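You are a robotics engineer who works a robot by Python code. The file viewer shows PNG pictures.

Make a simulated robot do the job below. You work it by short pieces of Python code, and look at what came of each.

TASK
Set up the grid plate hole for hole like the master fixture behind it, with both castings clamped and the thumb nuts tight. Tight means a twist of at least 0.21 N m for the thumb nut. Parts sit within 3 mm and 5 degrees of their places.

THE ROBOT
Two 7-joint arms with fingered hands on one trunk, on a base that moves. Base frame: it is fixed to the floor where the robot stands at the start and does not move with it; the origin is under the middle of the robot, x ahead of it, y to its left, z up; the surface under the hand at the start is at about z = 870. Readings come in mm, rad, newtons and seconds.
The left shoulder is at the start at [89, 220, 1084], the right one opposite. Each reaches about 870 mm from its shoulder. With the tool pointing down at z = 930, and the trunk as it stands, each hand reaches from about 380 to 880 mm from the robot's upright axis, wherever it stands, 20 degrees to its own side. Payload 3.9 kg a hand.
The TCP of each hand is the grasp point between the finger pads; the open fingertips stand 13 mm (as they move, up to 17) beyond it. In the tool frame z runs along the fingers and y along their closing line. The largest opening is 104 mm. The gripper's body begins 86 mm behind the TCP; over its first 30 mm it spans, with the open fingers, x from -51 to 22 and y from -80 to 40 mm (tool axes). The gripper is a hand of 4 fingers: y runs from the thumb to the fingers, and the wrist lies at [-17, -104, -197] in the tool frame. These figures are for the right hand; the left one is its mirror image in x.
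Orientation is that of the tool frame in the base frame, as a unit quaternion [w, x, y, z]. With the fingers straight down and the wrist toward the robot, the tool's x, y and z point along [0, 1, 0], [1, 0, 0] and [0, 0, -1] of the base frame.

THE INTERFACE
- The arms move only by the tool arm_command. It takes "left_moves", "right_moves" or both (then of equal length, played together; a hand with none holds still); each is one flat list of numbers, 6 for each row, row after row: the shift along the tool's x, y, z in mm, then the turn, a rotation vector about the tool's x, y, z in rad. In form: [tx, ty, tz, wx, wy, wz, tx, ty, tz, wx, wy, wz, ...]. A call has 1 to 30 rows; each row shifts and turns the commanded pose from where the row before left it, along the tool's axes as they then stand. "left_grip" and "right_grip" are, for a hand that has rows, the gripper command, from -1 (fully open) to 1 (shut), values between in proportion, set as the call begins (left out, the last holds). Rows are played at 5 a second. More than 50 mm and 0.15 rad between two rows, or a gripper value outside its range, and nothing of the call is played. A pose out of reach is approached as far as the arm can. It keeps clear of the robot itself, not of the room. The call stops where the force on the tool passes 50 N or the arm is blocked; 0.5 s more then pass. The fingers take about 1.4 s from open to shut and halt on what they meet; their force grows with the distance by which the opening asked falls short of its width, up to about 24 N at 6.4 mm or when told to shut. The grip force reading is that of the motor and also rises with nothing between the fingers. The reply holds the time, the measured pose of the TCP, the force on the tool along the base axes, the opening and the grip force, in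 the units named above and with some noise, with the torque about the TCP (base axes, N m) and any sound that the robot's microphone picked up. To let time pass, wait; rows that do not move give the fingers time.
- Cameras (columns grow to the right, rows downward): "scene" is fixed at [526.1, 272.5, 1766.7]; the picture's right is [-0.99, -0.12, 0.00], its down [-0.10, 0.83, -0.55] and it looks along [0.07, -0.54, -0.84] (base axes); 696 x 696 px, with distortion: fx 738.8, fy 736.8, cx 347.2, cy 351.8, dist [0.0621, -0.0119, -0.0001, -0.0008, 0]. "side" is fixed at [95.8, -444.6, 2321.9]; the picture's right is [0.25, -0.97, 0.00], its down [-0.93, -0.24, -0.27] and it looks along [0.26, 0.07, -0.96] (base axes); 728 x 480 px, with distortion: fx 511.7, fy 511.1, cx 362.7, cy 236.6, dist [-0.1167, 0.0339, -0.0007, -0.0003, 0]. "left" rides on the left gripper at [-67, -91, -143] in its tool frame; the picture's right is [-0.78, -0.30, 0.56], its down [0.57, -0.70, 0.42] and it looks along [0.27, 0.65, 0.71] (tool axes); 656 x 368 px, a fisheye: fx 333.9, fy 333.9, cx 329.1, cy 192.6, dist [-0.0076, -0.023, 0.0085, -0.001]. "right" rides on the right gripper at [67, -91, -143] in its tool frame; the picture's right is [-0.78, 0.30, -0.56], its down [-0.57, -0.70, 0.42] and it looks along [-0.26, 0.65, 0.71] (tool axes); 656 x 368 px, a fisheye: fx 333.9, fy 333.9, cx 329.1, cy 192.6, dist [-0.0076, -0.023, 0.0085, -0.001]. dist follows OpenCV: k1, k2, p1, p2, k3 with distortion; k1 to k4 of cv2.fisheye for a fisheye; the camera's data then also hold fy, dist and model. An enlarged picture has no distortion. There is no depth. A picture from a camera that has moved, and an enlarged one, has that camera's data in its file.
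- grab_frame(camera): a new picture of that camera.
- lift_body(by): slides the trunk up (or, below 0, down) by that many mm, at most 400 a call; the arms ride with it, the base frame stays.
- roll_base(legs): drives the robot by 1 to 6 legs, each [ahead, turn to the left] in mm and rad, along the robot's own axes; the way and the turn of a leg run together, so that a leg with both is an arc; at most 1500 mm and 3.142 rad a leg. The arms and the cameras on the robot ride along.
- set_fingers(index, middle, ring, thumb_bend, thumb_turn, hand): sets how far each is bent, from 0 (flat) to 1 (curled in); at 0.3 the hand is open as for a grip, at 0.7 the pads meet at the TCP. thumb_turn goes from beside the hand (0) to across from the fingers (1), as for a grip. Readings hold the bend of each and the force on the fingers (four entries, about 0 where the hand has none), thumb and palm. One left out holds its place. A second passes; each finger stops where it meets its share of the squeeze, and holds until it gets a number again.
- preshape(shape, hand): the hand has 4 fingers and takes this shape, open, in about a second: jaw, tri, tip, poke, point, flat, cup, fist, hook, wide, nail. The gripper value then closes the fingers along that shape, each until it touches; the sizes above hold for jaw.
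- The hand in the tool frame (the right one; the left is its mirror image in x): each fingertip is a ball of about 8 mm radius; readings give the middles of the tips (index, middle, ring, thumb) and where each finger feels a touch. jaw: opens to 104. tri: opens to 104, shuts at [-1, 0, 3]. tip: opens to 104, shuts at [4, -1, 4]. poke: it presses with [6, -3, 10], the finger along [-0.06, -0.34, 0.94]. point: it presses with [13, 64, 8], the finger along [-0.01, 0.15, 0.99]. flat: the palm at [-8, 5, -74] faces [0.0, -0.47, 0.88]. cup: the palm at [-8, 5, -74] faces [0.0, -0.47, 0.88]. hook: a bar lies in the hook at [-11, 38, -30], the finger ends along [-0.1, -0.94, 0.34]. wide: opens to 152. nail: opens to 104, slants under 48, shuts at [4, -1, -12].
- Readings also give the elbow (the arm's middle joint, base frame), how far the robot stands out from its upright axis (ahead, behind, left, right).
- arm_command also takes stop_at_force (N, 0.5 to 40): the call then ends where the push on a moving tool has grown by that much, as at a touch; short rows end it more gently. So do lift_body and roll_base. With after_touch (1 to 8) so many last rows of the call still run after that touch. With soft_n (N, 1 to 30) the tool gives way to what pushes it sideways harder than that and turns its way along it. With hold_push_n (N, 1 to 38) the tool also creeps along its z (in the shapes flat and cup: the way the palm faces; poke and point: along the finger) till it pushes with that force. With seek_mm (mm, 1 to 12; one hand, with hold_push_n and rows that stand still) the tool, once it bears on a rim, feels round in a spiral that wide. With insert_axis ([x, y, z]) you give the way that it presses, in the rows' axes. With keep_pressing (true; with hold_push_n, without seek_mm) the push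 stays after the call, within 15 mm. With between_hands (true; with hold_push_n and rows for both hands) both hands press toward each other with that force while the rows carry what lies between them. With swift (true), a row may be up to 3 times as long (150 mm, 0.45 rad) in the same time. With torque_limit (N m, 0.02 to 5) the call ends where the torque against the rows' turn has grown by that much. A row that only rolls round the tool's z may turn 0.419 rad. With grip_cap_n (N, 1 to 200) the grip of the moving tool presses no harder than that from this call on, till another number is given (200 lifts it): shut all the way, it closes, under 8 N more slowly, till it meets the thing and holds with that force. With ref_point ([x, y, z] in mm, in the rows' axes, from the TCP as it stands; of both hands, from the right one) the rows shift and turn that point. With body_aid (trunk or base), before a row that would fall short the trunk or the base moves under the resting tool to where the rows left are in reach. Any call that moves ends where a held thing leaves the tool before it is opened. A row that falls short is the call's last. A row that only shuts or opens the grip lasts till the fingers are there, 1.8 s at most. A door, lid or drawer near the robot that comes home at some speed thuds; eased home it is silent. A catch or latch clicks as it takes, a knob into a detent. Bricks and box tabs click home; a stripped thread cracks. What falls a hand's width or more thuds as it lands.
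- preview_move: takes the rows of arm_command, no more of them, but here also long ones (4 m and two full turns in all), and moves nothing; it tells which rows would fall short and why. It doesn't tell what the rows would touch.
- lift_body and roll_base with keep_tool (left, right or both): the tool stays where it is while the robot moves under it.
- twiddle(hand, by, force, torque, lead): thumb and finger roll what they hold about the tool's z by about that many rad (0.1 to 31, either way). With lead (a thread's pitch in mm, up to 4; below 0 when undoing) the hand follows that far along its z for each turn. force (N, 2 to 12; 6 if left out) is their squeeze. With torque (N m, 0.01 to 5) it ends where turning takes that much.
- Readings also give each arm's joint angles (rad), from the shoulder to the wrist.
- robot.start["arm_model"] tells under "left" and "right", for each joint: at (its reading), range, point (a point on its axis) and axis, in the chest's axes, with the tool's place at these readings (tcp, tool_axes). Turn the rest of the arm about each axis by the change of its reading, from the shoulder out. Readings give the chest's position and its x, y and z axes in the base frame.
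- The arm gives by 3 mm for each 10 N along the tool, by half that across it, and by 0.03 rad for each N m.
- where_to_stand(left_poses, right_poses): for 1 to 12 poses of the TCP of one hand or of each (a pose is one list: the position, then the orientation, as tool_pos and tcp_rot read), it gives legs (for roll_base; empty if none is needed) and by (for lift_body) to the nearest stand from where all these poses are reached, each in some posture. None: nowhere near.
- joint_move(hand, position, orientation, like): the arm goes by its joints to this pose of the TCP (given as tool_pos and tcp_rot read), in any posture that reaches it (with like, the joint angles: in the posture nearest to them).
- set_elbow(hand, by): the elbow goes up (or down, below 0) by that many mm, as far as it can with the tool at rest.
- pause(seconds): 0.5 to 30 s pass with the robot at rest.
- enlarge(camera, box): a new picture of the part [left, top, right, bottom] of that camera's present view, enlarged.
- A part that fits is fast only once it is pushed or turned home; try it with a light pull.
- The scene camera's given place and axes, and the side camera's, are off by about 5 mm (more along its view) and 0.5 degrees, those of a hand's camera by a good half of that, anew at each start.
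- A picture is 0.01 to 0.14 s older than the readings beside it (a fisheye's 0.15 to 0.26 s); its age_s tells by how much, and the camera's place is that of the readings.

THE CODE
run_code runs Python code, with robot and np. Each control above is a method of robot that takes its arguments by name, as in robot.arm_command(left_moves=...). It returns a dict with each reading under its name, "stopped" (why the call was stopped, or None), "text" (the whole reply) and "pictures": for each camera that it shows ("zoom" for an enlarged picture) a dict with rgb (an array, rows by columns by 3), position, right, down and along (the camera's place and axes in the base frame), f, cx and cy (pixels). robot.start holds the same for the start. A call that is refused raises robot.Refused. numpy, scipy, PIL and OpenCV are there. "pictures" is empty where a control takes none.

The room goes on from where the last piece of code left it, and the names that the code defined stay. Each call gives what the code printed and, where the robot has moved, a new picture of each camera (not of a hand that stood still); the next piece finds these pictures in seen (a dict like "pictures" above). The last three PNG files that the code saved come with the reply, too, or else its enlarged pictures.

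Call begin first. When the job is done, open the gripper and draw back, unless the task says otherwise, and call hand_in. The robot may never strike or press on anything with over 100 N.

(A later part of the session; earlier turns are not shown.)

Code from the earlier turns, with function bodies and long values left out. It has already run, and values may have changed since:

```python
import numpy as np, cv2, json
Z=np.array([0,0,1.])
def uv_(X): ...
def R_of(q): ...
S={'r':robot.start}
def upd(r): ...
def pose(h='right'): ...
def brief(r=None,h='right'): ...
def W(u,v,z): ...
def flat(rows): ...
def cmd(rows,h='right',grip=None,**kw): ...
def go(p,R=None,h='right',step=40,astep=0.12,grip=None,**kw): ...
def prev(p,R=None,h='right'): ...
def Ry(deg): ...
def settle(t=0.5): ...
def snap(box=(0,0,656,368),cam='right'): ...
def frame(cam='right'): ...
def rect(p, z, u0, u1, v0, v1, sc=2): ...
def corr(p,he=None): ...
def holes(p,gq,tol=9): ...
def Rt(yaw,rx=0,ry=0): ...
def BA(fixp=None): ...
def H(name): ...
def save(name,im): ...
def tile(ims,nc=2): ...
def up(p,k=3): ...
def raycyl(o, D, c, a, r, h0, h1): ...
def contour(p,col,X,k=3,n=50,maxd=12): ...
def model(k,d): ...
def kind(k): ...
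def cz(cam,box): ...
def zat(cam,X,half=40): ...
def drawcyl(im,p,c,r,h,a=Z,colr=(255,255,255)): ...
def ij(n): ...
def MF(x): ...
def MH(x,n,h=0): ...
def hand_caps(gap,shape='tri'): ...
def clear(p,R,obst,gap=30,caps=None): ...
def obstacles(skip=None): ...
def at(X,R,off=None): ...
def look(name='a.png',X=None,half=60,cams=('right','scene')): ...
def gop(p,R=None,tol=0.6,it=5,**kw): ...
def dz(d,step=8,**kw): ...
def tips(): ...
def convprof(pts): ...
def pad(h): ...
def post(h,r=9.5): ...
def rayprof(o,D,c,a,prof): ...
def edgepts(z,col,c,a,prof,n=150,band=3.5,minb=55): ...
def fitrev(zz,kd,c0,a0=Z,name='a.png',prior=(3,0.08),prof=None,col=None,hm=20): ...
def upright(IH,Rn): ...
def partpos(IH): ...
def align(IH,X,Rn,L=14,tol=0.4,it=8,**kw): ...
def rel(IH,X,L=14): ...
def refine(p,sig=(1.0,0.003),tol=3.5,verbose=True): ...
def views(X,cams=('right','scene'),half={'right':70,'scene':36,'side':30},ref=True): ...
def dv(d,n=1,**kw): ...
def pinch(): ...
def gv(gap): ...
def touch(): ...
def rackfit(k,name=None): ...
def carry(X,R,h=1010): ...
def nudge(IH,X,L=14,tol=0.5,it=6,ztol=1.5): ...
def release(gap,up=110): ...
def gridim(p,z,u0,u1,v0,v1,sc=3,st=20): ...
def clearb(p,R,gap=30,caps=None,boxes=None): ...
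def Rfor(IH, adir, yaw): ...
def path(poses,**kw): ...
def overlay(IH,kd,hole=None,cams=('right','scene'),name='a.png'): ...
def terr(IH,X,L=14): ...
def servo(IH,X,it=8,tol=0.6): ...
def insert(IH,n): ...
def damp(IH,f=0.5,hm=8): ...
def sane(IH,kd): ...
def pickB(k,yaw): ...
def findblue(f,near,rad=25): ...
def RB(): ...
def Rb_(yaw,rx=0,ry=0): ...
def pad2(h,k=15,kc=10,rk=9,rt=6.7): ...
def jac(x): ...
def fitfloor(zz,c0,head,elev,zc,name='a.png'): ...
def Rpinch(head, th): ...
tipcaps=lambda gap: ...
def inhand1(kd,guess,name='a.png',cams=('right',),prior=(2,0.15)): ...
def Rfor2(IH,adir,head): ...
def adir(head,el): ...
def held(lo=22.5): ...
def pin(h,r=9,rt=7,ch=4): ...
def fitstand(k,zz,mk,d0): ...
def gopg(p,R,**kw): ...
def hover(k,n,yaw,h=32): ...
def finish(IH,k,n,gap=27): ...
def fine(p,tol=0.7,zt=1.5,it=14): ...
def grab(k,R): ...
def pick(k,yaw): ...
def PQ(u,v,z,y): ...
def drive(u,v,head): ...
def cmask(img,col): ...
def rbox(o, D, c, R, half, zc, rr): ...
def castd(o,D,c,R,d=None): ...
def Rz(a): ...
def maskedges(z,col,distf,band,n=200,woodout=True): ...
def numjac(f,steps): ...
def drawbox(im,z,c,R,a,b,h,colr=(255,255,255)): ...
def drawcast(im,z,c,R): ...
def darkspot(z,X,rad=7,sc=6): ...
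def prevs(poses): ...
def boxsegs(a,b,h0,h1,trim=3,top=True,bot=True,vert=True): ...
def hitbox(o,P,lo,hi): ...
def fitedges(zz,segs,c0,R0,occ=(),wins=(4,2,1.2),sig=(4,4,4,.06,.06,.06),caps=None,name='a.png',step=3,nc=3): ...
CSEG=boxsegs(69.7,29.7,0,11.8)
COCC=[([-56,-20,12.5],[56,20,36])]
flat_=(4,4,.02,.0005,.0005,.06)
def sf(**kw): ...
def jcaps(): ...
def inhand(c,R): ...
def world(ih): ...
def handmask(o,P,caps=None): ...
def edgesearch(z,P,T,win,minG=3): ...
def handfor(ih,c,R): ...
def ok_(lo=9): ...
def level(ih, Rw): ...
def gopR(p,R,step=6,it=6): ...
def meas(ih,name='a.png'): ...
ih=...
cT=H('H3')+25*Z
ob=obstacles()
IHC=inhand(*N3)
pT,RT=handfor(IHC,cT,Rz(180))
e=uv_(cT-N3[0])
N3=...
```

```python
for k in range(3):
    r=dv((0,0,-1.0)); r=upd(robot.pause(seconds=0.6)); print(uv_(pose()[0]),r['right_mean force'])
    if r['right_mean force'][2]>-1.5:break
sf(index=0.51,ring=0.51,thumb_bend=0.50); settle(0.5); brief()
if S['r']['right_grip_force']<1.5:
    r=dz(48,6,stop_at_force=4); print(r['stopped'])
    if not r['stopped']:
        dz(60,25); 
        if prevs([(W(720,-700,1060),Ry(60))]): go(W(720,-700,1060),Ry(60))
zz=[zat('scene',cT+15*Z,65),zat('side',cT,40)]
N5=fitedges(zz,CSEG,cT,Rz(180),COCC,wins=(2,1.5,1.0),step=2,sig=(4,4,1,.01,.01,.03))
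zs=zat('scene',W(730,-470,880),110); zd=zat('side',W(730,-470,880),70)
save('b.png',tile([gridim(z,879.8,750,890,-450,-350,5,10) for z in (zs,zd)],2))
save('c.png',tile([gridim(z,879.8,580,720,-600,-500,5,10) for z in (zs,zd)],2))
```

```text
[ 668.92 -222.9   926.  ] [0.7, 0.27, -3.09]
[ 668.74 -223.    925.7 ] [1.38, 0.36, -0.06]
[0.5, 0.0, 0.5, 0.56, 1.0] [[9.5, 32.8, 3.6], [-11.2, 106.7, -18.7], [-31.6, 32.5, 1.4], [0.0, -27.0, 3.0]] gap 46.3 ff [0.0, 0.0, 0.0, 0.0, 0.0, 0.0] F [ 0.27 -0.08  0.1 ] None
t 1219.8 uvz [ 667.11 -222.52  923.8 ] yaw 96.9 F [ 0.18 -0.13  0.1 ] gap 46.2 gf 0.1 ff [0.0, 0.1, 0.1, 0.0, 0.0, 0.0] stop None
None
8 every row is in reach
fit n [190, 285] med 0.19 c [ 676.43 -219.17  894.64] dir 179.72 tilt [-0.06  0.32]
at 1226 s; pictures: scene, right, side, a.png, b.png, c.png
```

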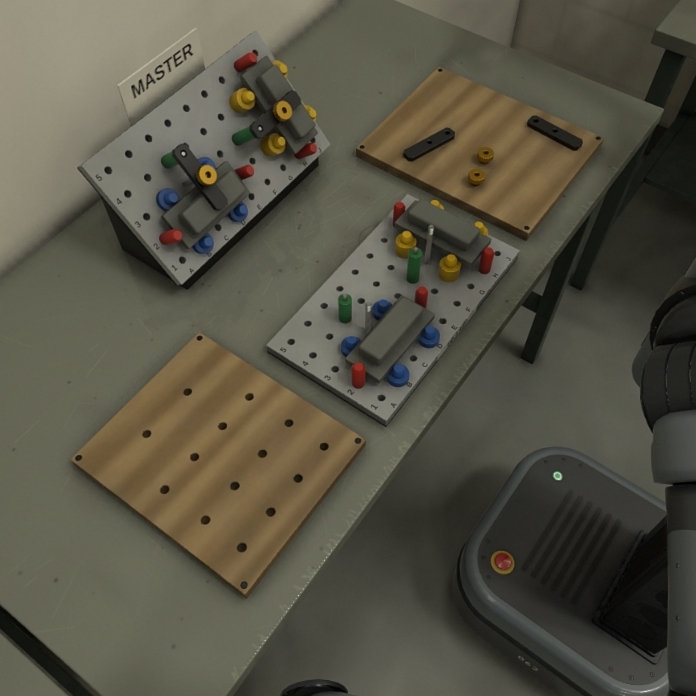

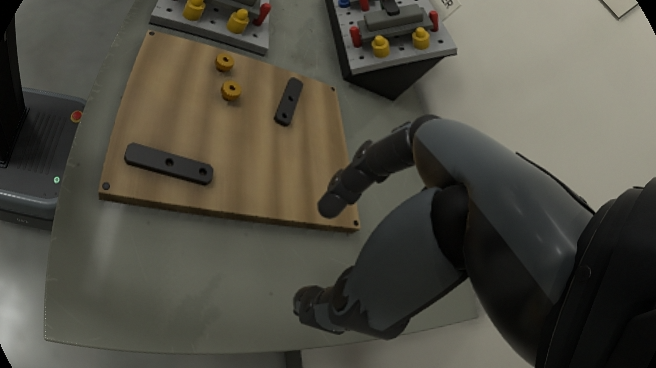

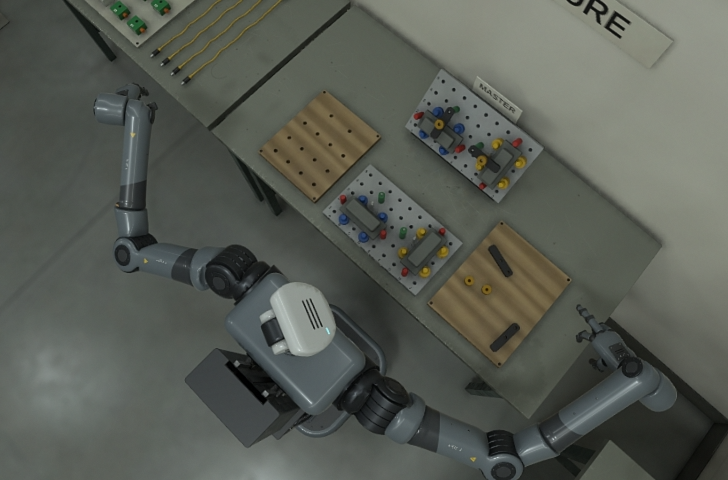

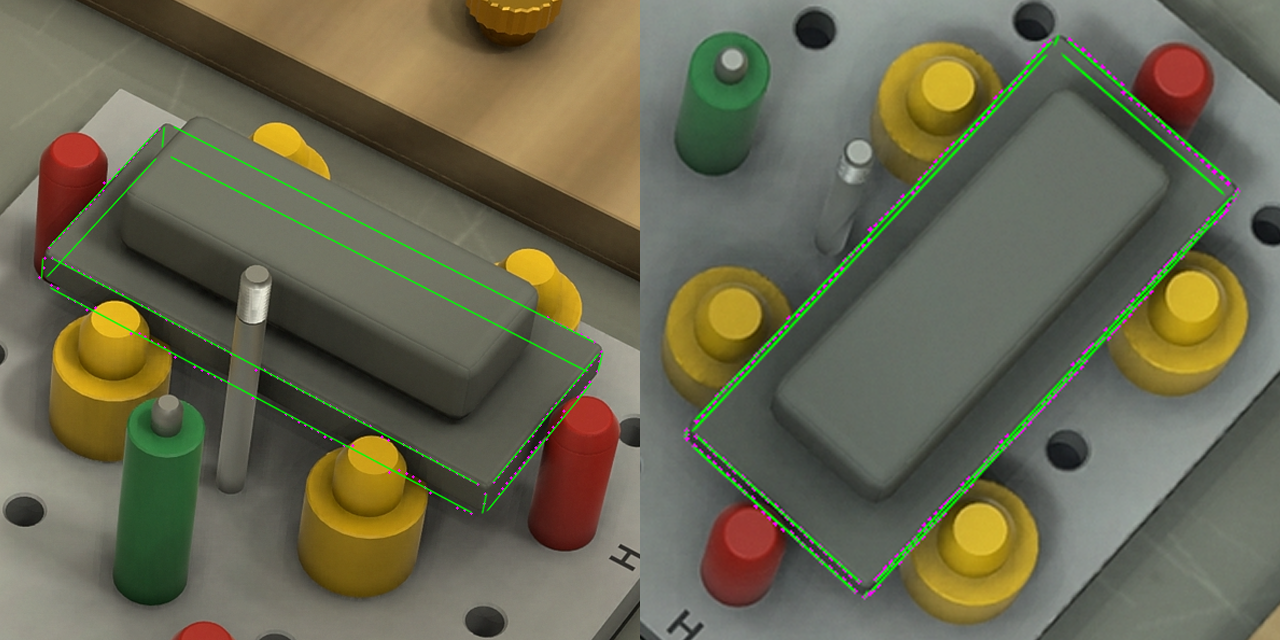

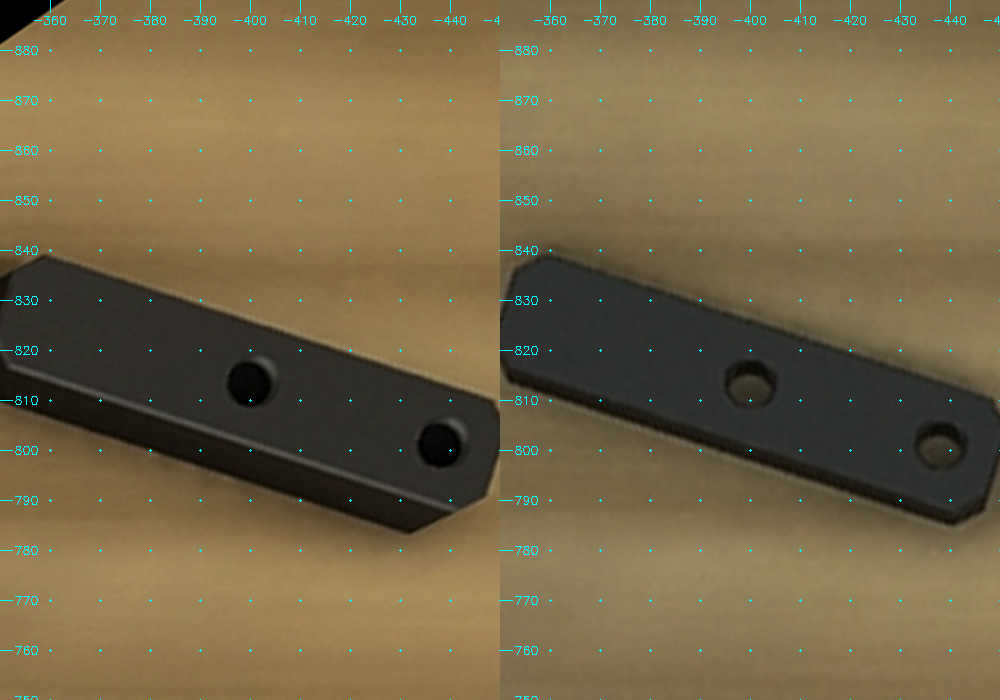

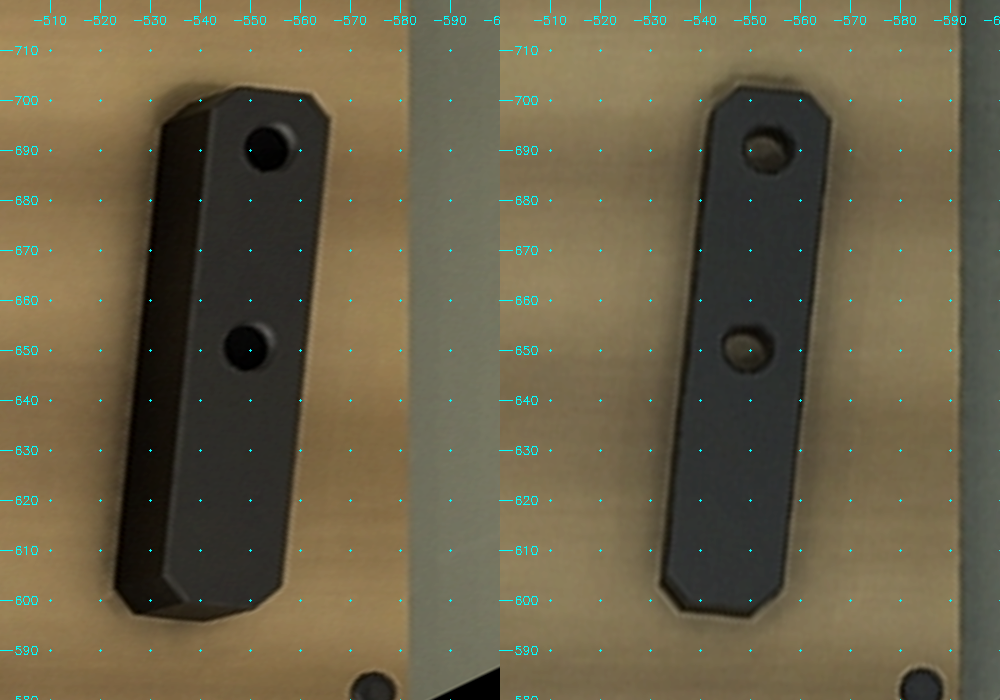

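```python
def polysegs(P,h0,h1,trim=1.5):
    L=[];ez=np.array([0,0,1.])
    for a,b in zip(P,np.roll(P,-1,0)):
        t=(b-a)/np.linalg.norm(b-a);n=np.array([t[1],-t[0],0]);a2=a+t*trim;b2=b-t*trim
        L.append((np.r_[a2,h1],np.r_[b2,h1],ez,n));L.append((np.r_[a2,h0],np.r_[b2,h0],-ez,n))
    return L
def circsegs(x,y,r,h,n=16):
    ez=np.array([0,0,1.]);A=np.linspace(0,2*np.pi,n+1)
    return [(np.array([x+r*np.cos(a+.1),y+r*np.sin(a+.1),h]),np.array([x+r*np.cos(b-.1),y+r*np.sin(b-.1),h]),ez,ez) for a,b in zip(A[:-1],A[1:])]
OCT=np.array([[52,-7],[52,7],[47,12],[-47,12],[-52,7],[-52,-7],[-47,-12],[47,-12]],float)
KSEG=polysegs(OCT,0,10)+circsegs(0,0,5.1,10)+circsegs(40,0,5.1,10)
cA=W(813.6,-400.3,869.8);cB=W(650.6,-549.7,869.8)
KA=fitedges([zat('scene',cA,45),zat('side',cA,30),corr(frame())],KSEG,cA,Rz(-108),wins=(1.5,1),sig=flat_,step=2,name='a.png')
KB=fitedges([zat('scene',cB,45),zat('side',cB,30),corr(frame())],KSEG,cB,Rz(-5.9),wins=(1.5,1),sig=flat_,step=2,name='b.png')
print([ (j['at'],j['range']) for j in robot.start['arm_model']['right']['joints']] if 'joints' in robot.start['arm_model']['right'] else robot.start['arm_model']['right'])
print(S['r']['right_joint angles'])
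prevs([(W(813,-400,1000),Ry(-18)),(W(813,-400,882),Ry(-18)),(W(813,-400,1000),Ry(-18)),(W(676,-19,1000),Ry(90)),(W(676,-19,930),Ry(90))])
prevs([(W(700,-550,1000),Ry(-20)),(W(650,-550,1000),Ry(-96)),(W(650,-550,882),Ry(-96)),(W(650,-550,1000),Ry(-96))])
```

```text
fit n [224, 225, 205] med 0.25 c [ 813.59 -400.51  869.8 ] dir -108.04 tilt [-0. -0.]
fit n [224, 226, 153] med 0.33 c [ 650.58 -550.    869.79] dir -5.88 tilt [ 0. -0.]
{'at': [-0.03054, 1.66906, 0.78453, 1.60029, 1.65684, -1.67499, 0.09233], 'range': [[-1.15192, 2.96706], [-0.40143, 2.56563], [-2.56563, 2.56563], [0.03491, 2.51327], [-2.86234, 2.86234], [-2.00713, 2.00713], [-3.00197, 3.00197]], 'point': [[69.8, -153.4, 0.1], [69.2, -222.9, 0.1], [68.7, -309.3, 8.6], [89.1, -508.8, 48.9], [169.0, -528.3, 126.4], [342.4, -568.3, 287.3], [375.5, -568.3, 243.3]], 'axis': [[0.0, -0.9553, 0.2956], [-0.9995, 0.009, 0.0289], [-0.0061, -0.9951, 0.0983], [-0.6852, 0.0757, 0.7244], [0.7282, 0.0923, 0.6791], [0.0742, -0.9957, 0.0557], [0.6018, 0.0002, -0.7986]], 'slides': [False, False, False, False, False, False, False], 'tcp': [446.8, -551.4, 90.7], 'tool_axes': [[-0.0006, 1.0, -0.0002], [1.0, 0.0006, 0.0], [0.0, -0.0002, -1.0]]}
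[0.454, 1.281, 0.129, 1.34, 1.78, -1.761, -1.0]
23 every row is in reach
19 every row is in reach
at 1226 s; pictures: scene, side, a.png, b.png
```

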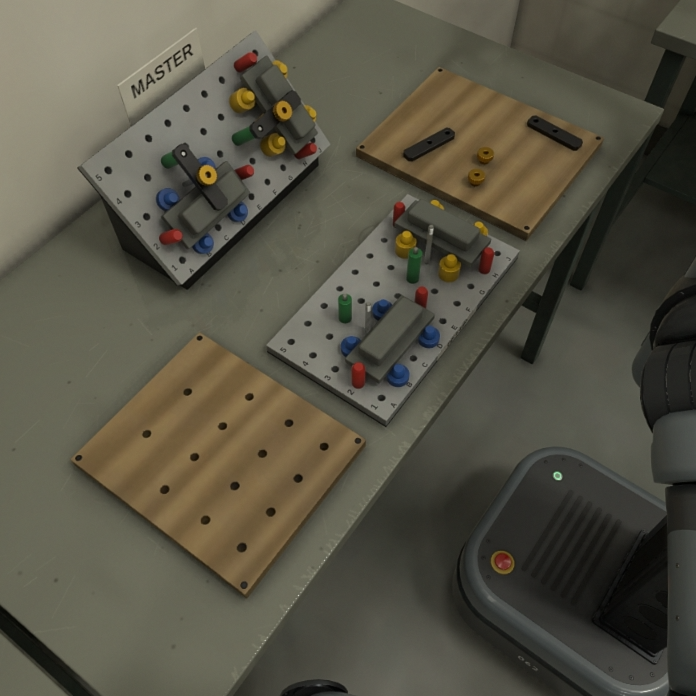

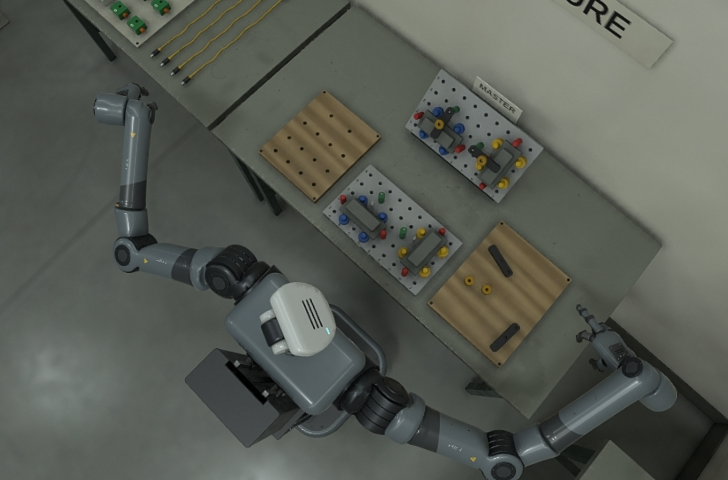

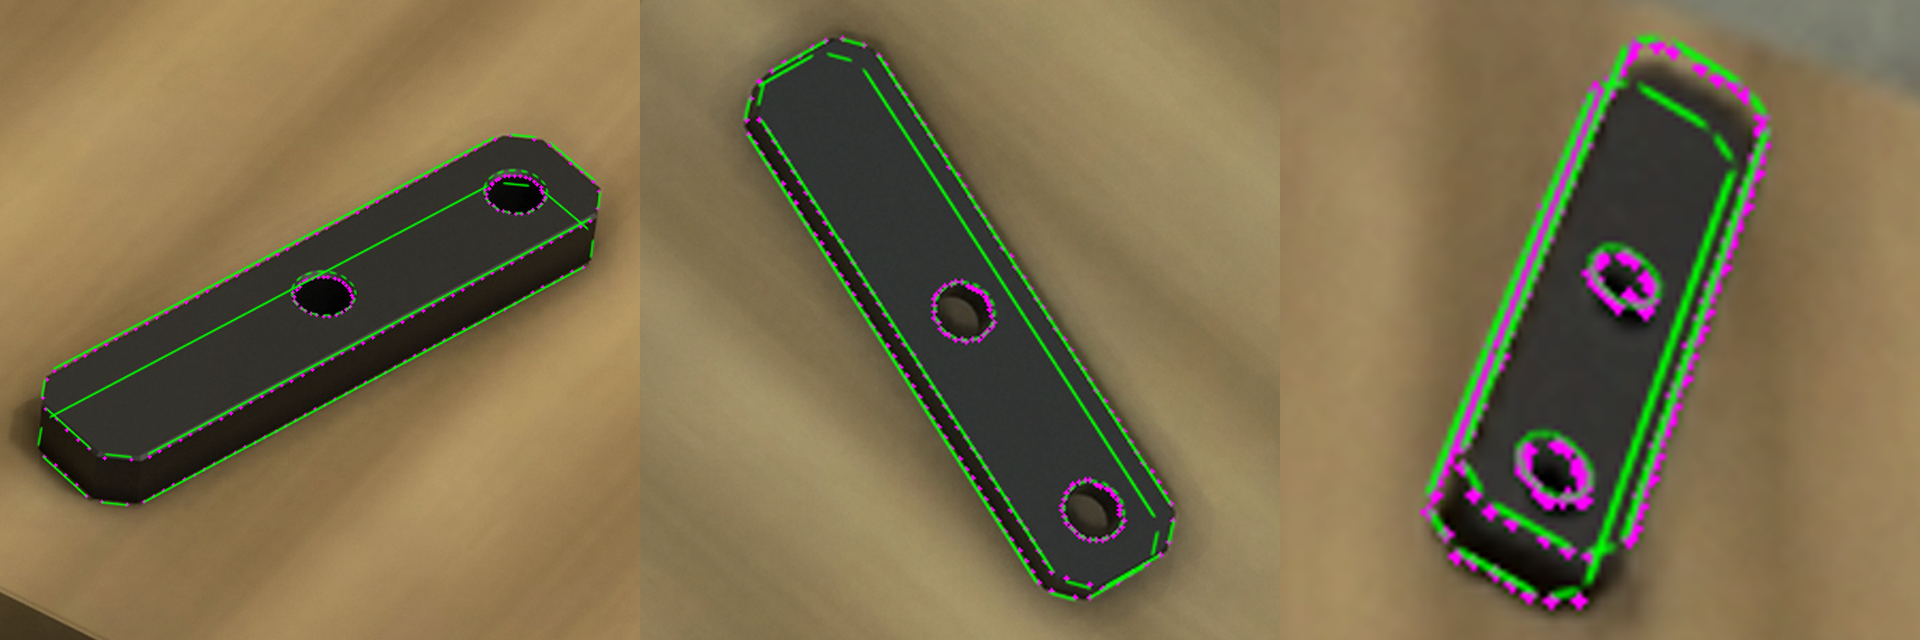

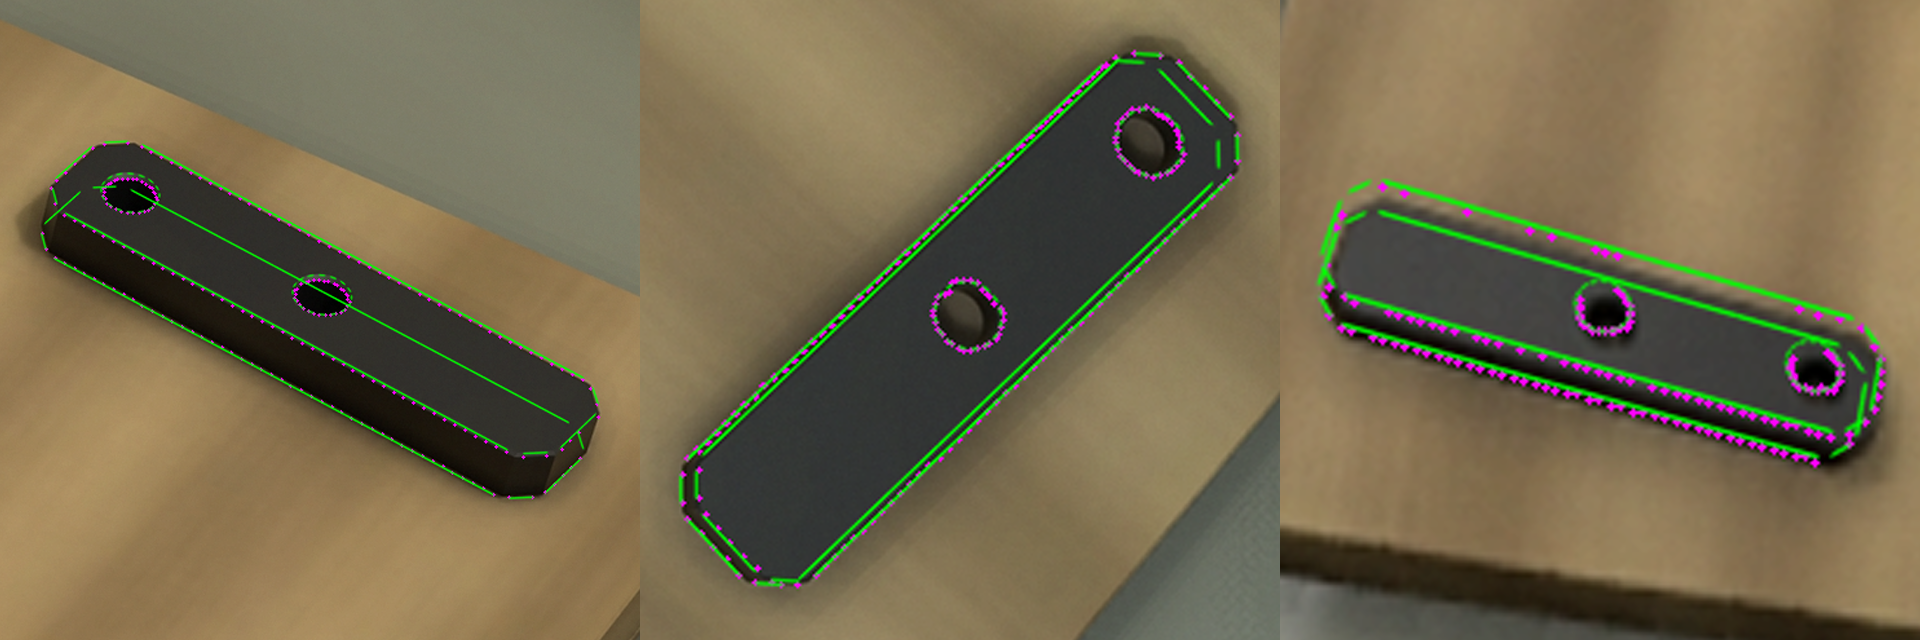

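```python
KSEG=polysegs(OCT,0,10)+circsegs(0,0,4.8,9.7)+circsegs(40,0,4.8,9.7)
cA=W(813.6,-400.4,869.8);cB=W(650.6,-549.8,869.8)
r=path([(W(780,-500,1020),Ry(20)),(W(813,-400,970),Ry(-18))]);brief()
r=upd(robot.preshape(shape='tri',hand='right'));settle(1.0)
cmd([[0]*6],grip=gv(26),grip_cap_n=15);settle();brief();tips()
cmd([[0]*6],grip=gv(36));settle();brief();tips()
```

```text
t 1229.3 uvz [ 815.34 -398.19  974.9 ] yaw -18.5 F [0.22 0.23 0.6 ] gap 45.9 gf 0.1 ff [0.1, 0.1, 0.0, 0.1, 0.0, 0.0] stop None
t 1234.0 uvz [ 815.04 -398.7   975.  ] yaw -18.1 F [-0.09 -0.05 -0.4 ] gap 26.9 gf 0.1 ff [0.1, 0.0, 0.1, 0.1, 0.1, 0.0] stop None
[[9.2, 21.0, 4.3], [-11.5, 20.8, 3.5], [-30.0, -6.5, -53.7], [0.1, -21.9, 2.9]]
t 1235.1 uvz [ 815.04 -398.7   975.  ] yaw -18.1 F [-0.07 -0.49  0.7 ] gap 35.9 gf 0.1 ff [0.0, 0.1, 0.0, 0.1, 0.0, 0.0] stop None
[[8.6, 26.0, 4.1], [-11.4, 25.8, 4.0], [-30.0, -6.5, -53.7], [0.2, -25.4, 3.6]]
at 1235 s; pictures: scene, right, side
```

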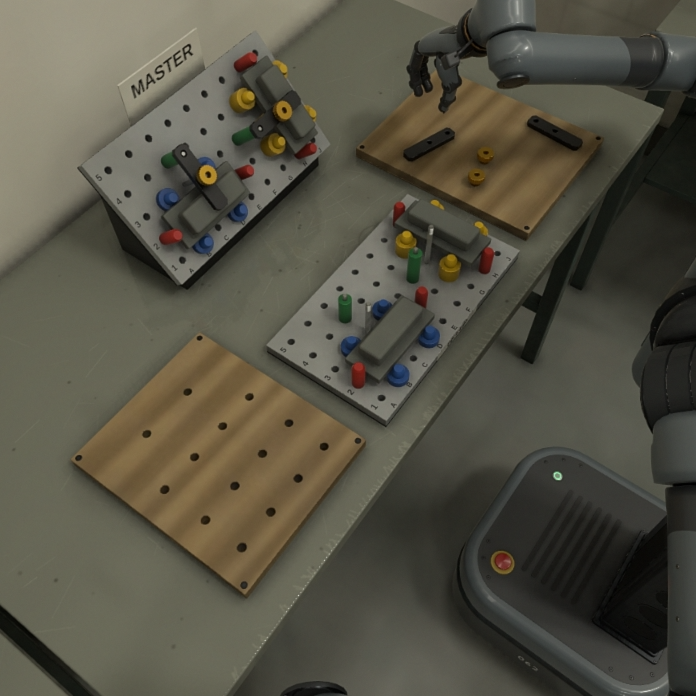

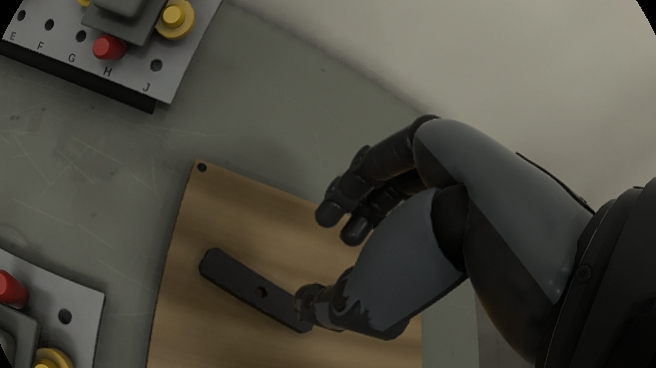

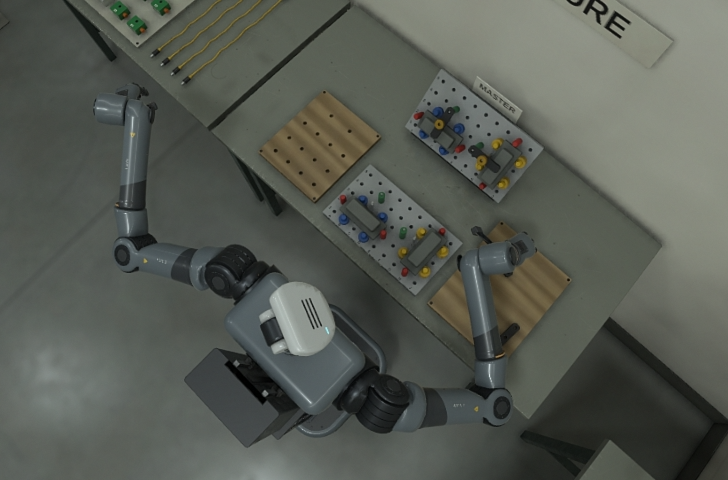

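```python
def pickclamp(c,yaw,xoff):
    R=Ry(yaw);T=c-R@np.array([xoff,0,0]);T[2]=897
    gop(T+Z*15,R,step=15);gopR(T,R,step=5);fine(T-Z*9,zt=1.5,it=6);brief()
    r=dz(-10,1,stop_at_force=2.5);r2=upd(robot.pause(seconds=0.6));print(r['stopped'],r2['right_mean force']);brief();tips();touch()
    print('lateral',(R.T@(pose()[0]-T))[:2])
pickclamp(cA,-18,-1.5)
```

```text
t 1251.6 uvz [ 814.35 -399.53  886.9 ] yaw -17.7 F [0.61 0.56 0.5 ] gap 35.9 gf 0.0 ff [0.0, 0.1, 0.1, 0.0, 0.0, 0.1] stop None
stopped in row 10 (right hand): the force on the tool changed by as much as was asked; the commanded pose now lies on the row's line, as far along as the tool got [-0.57, 0.12, 0.42]
t 1254.8 uvz [ 813.95 -399.41  882.3 ] yaw -18.2 F [ 1.08 -0.1   1.3 ] gap 36.4 gf 0.0 ff [0.0, 0.1, 0.0, 0.1, 0.6, 0.1] stop None
[[8.6, 26.0, 4.1], [-11.4, 25.8, 4.0], [-30.0, -6.5, -53.7], [0.3, -27.0, 2.4]]
['right_touch: [-, -, -, [3.9, -31.2, 13.1]]']
lateral [-0.45  0.02]
at 1255 s; pictures: scene, right, side
```

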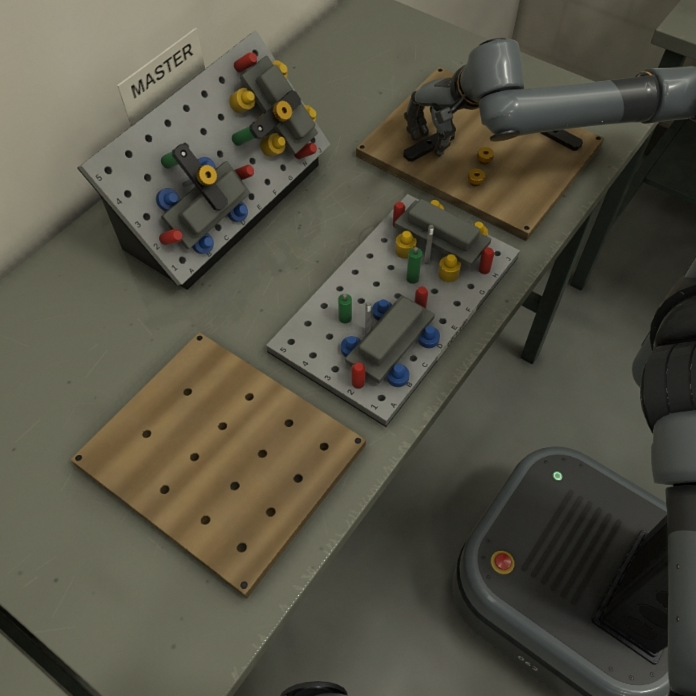

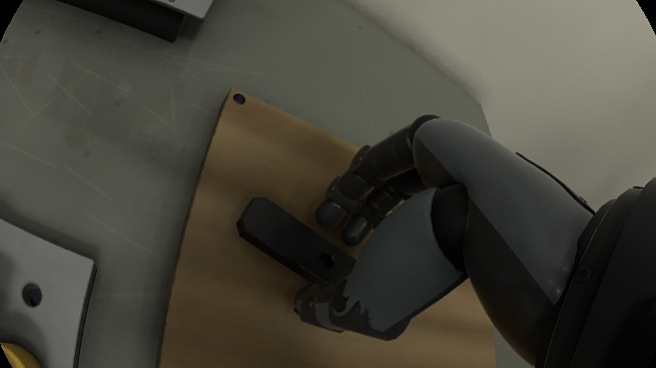

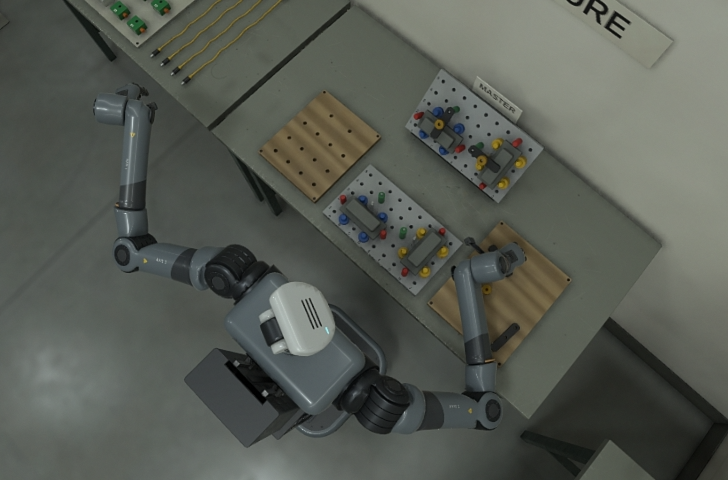

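```python
r=cmd([[0]*6],grip=gv(17),grip_cap_n=14);settle(0.8);brief();tips();touch()
pg=pose()[0]
if S['r']['right_grip_force']>8:
    r=dz(10,2);r=upd(robot.pause(seconds=1.5));brief();tips();touch();print(r['right_mean force'],r['right_moment'])
c0=cA+Z*(pose()[0][2]-pg[2])
zz=[zat('right',c0,100),zat('scene',c0,45),zat('side',c0,30)]
tcaps=lambda:hand_caps(S['r']['right_finger_gap'])
K=fitedges(zz,KSEG,c0,Rz(-108),wins=(3,2,1.2),caps=tcaps(),step=2,sig=(3,3,2,.04,.04,.05))
```

```text
t 1257.0 uvz [ 813.95 -399.41  882.2 ] yaw -18.2 F [-0.42  0.57  1.1 ] gap 20.7 gf 13.8 ff [5.7, 5.7, 0.0, 0.0, 12.7, 0.0] stop None
[[8.2, 17.0, 4.0], [-10.6, 17.6, 2.8], [-29.9, -4.5, -63.8], [0.4, -19.5, 2.6]]
['right_touch: [[8.0, 10.7, 4.2], [-10.5, 10.7, 3.5], -, [-0.2, -13.1, 2.7]]']
t 1260.0 uvz [ 813.91 -398.51  893.4 ] yaw -18.2 F [-0.1  0.4 -1.7] gap 18.6 gf 6.6 ff [3.6, 4.2, 0.1, 0.0, 7.2, 0.0] stop None
[[8.2, 17.0, 4.0], [-11.1, 17.4, 4.1], [-29.5, -3.9, -64.2], [-0.5, -18.5, 3.3]]
['right_touch: [[7.7, 10.1, 4.5], [-11.3, 10.9, 4.1], -, [1.0, -12.9, 5.0]]']
[-0.03, 0.18, -1.85] [-0.01, -0.01, -0.02]
fit n [119, 132, 82] med 0.28 c [ 813.96 -400.64  877.52] dir -108.29 tilt [-2.04  1.91]
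at 1260 s; pictures: scene, right, side, a.png
```

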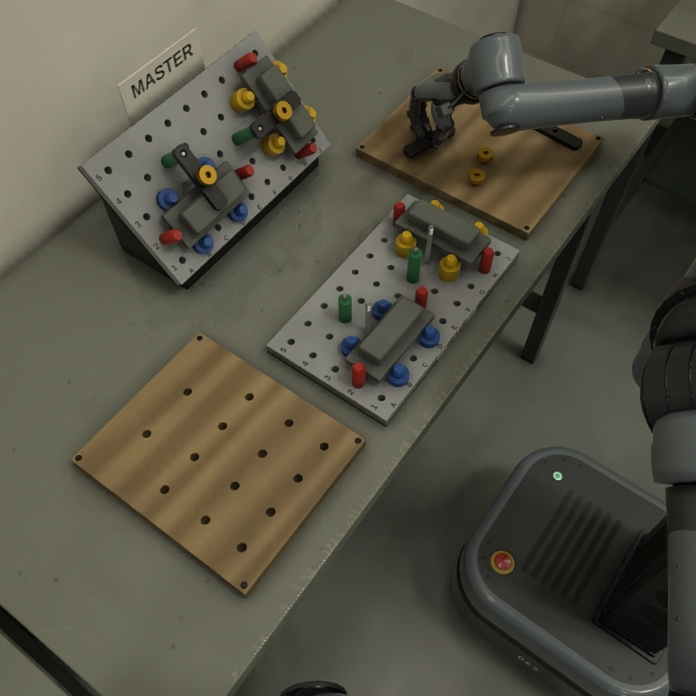

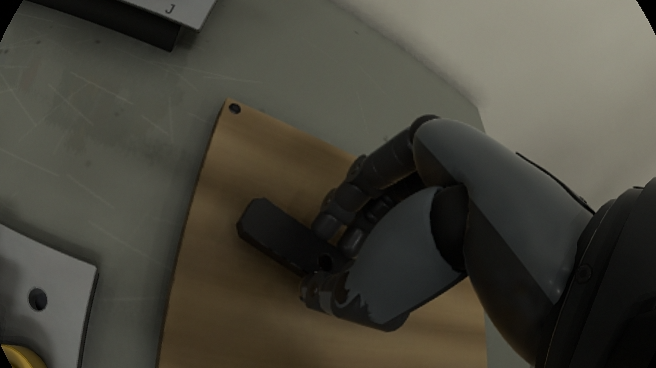

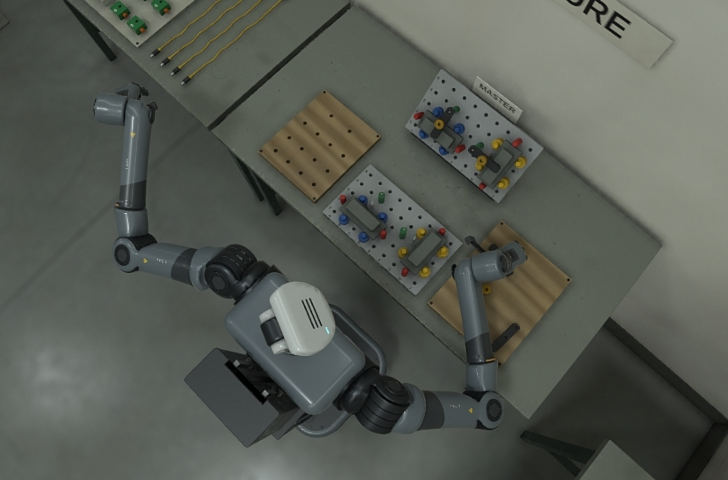

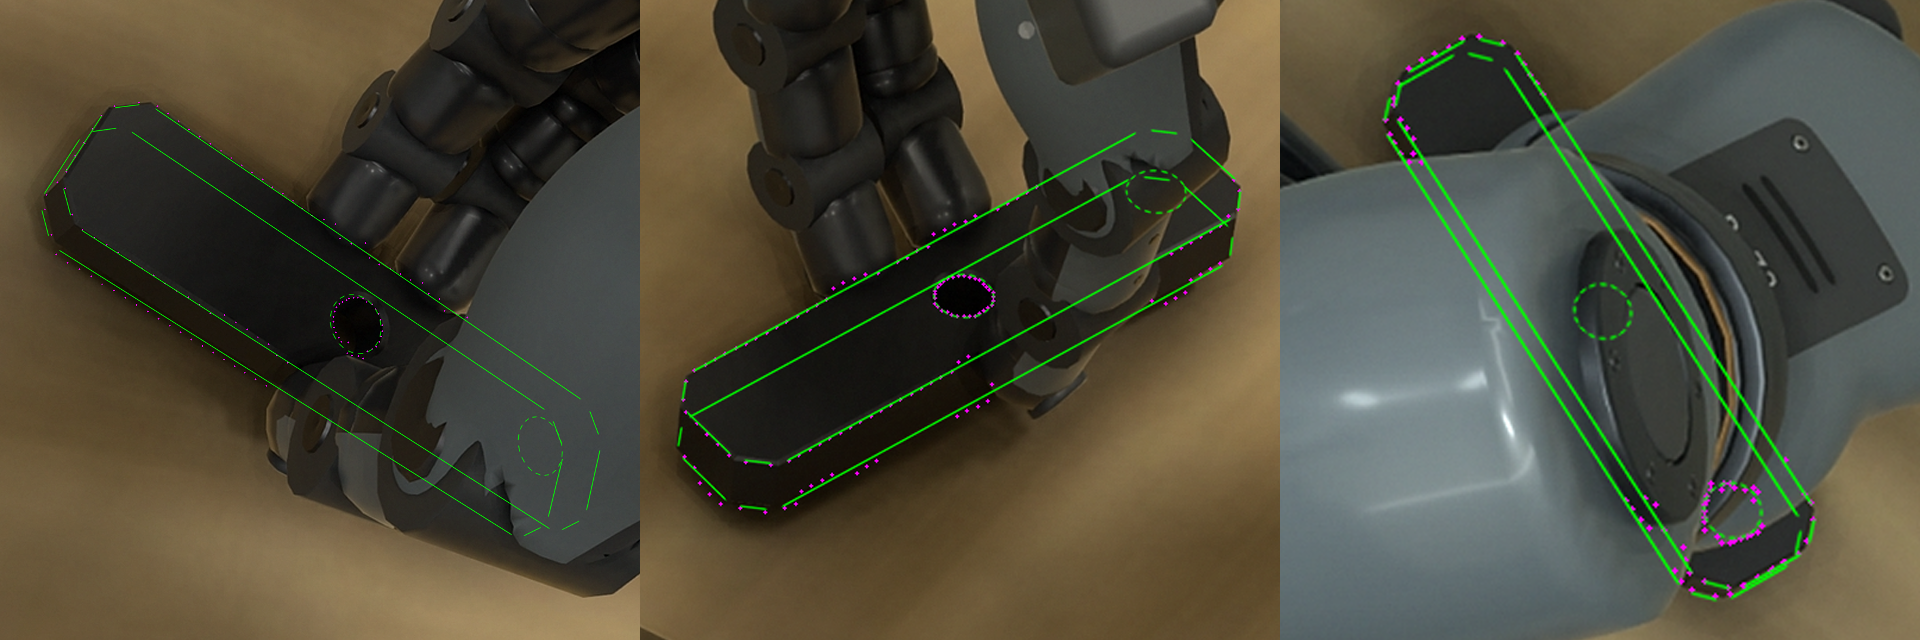

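```python
IHK=inhand(*K);print(IHK[0])
cG=W(769,-304,869.8)
p,R=pose();Rg=Ry(0);pgp=cG-Rg@(IHK[0]*[1,1,0]);pgp[2]=p[2]-1
print(clear(pgp-Z*16,Rg,obstacles(),gap=36))
r=go(pgp,Rg,step=6,astep=0.03,stop_at_force=4);brief();touch()
if not r['stopped'] and S['r']['right_grip_force']>4:
    fine(pgp,it=5);r=dz(-12,1.5,stop_at_force=3);print(r['stopped']);settle();brief();touch()
zz=[zat('right',cG,100),zat('scene',cG,45),zat('side',cG,30)]
K=fitedges(zz,KSEG,cG,Rz(-90),wins=(3,2,1.2),caps=tcaps(),step=2,sig=(3,3,2,.04,.04,.05))
```

```text
[-1.99  0.68 15.88]
(19.4, 'Y2')
STOP stopped in row 2 (right hand): the held thing left the tool; the commanded pose is now the measured one
t 1260.7 uvz [ 814.21 -398.01  893.8 ] yaw -18.5 F [0.89 0.03 0.4 ] gap 16.8 gf 0.0 ff [0.0, 0.0, 0.0, 0.0, 0.0, 0.0] stop stopped in row 2 (right hand): the held thing left the tool; the commanded pose is now the measured one
[]
fit n [28, 66, 52] med 0.37 c [ 768.36 -303.46  869.45] dir -88.65 tilt [-0.67 -1.9 ]
at 1261 s; pictures: scene, side, a.png
```

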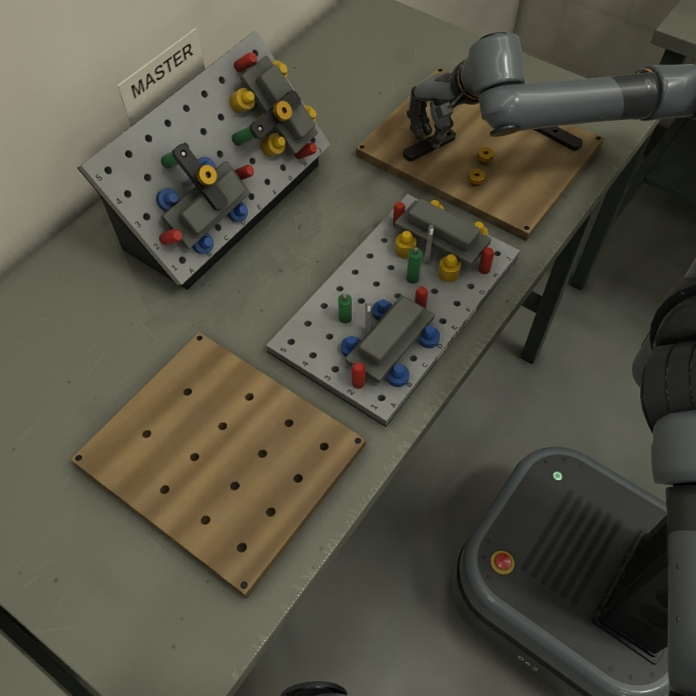

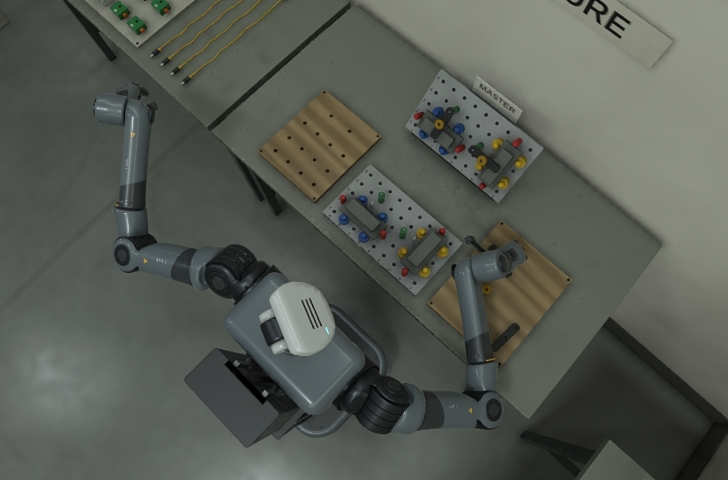

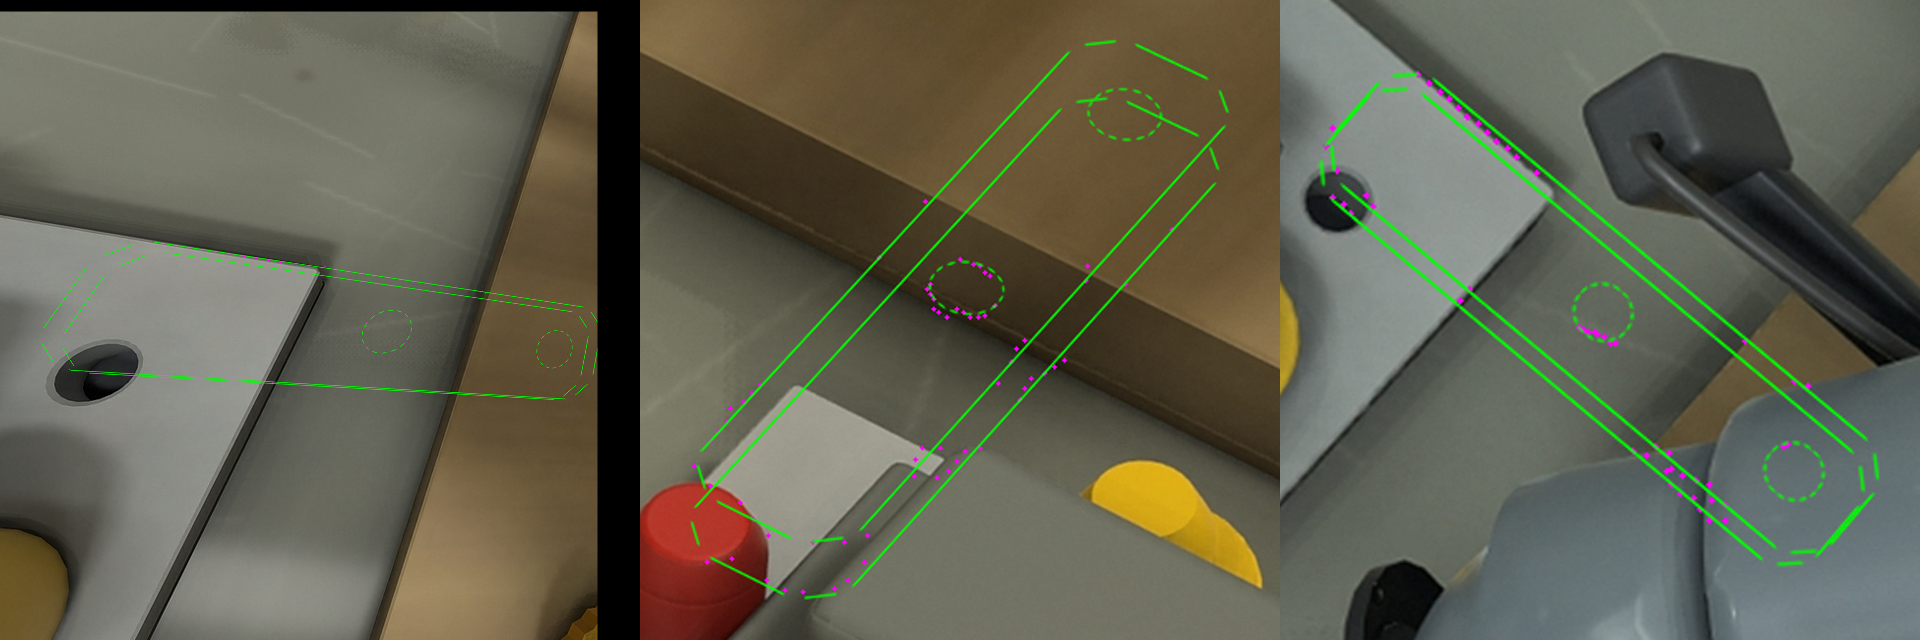

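```python
cmd([[0]*6],grip=gv(36));dz(12,6)
zz=[zat('scene',cA,45),zat('side',cA,30),zat('right',cA,100)]
K=fitedges(zz,KSEG,cA,Rz(-108),wins=(4,2,1.2),caps=tcaps(),step=2,sig=flat_)
def kdir(R): e=uv_(R[:,0]);return np.degrees(np.arctan2(e[1],e[0]))
```

```text
fit n [173, 85, 117] med 0.40 c [ 812.98 -400.42  869.8 ] dir -110.36 tilt [-0. -0.]
at 1262 s; pictures: scene, right, side, a.png
```

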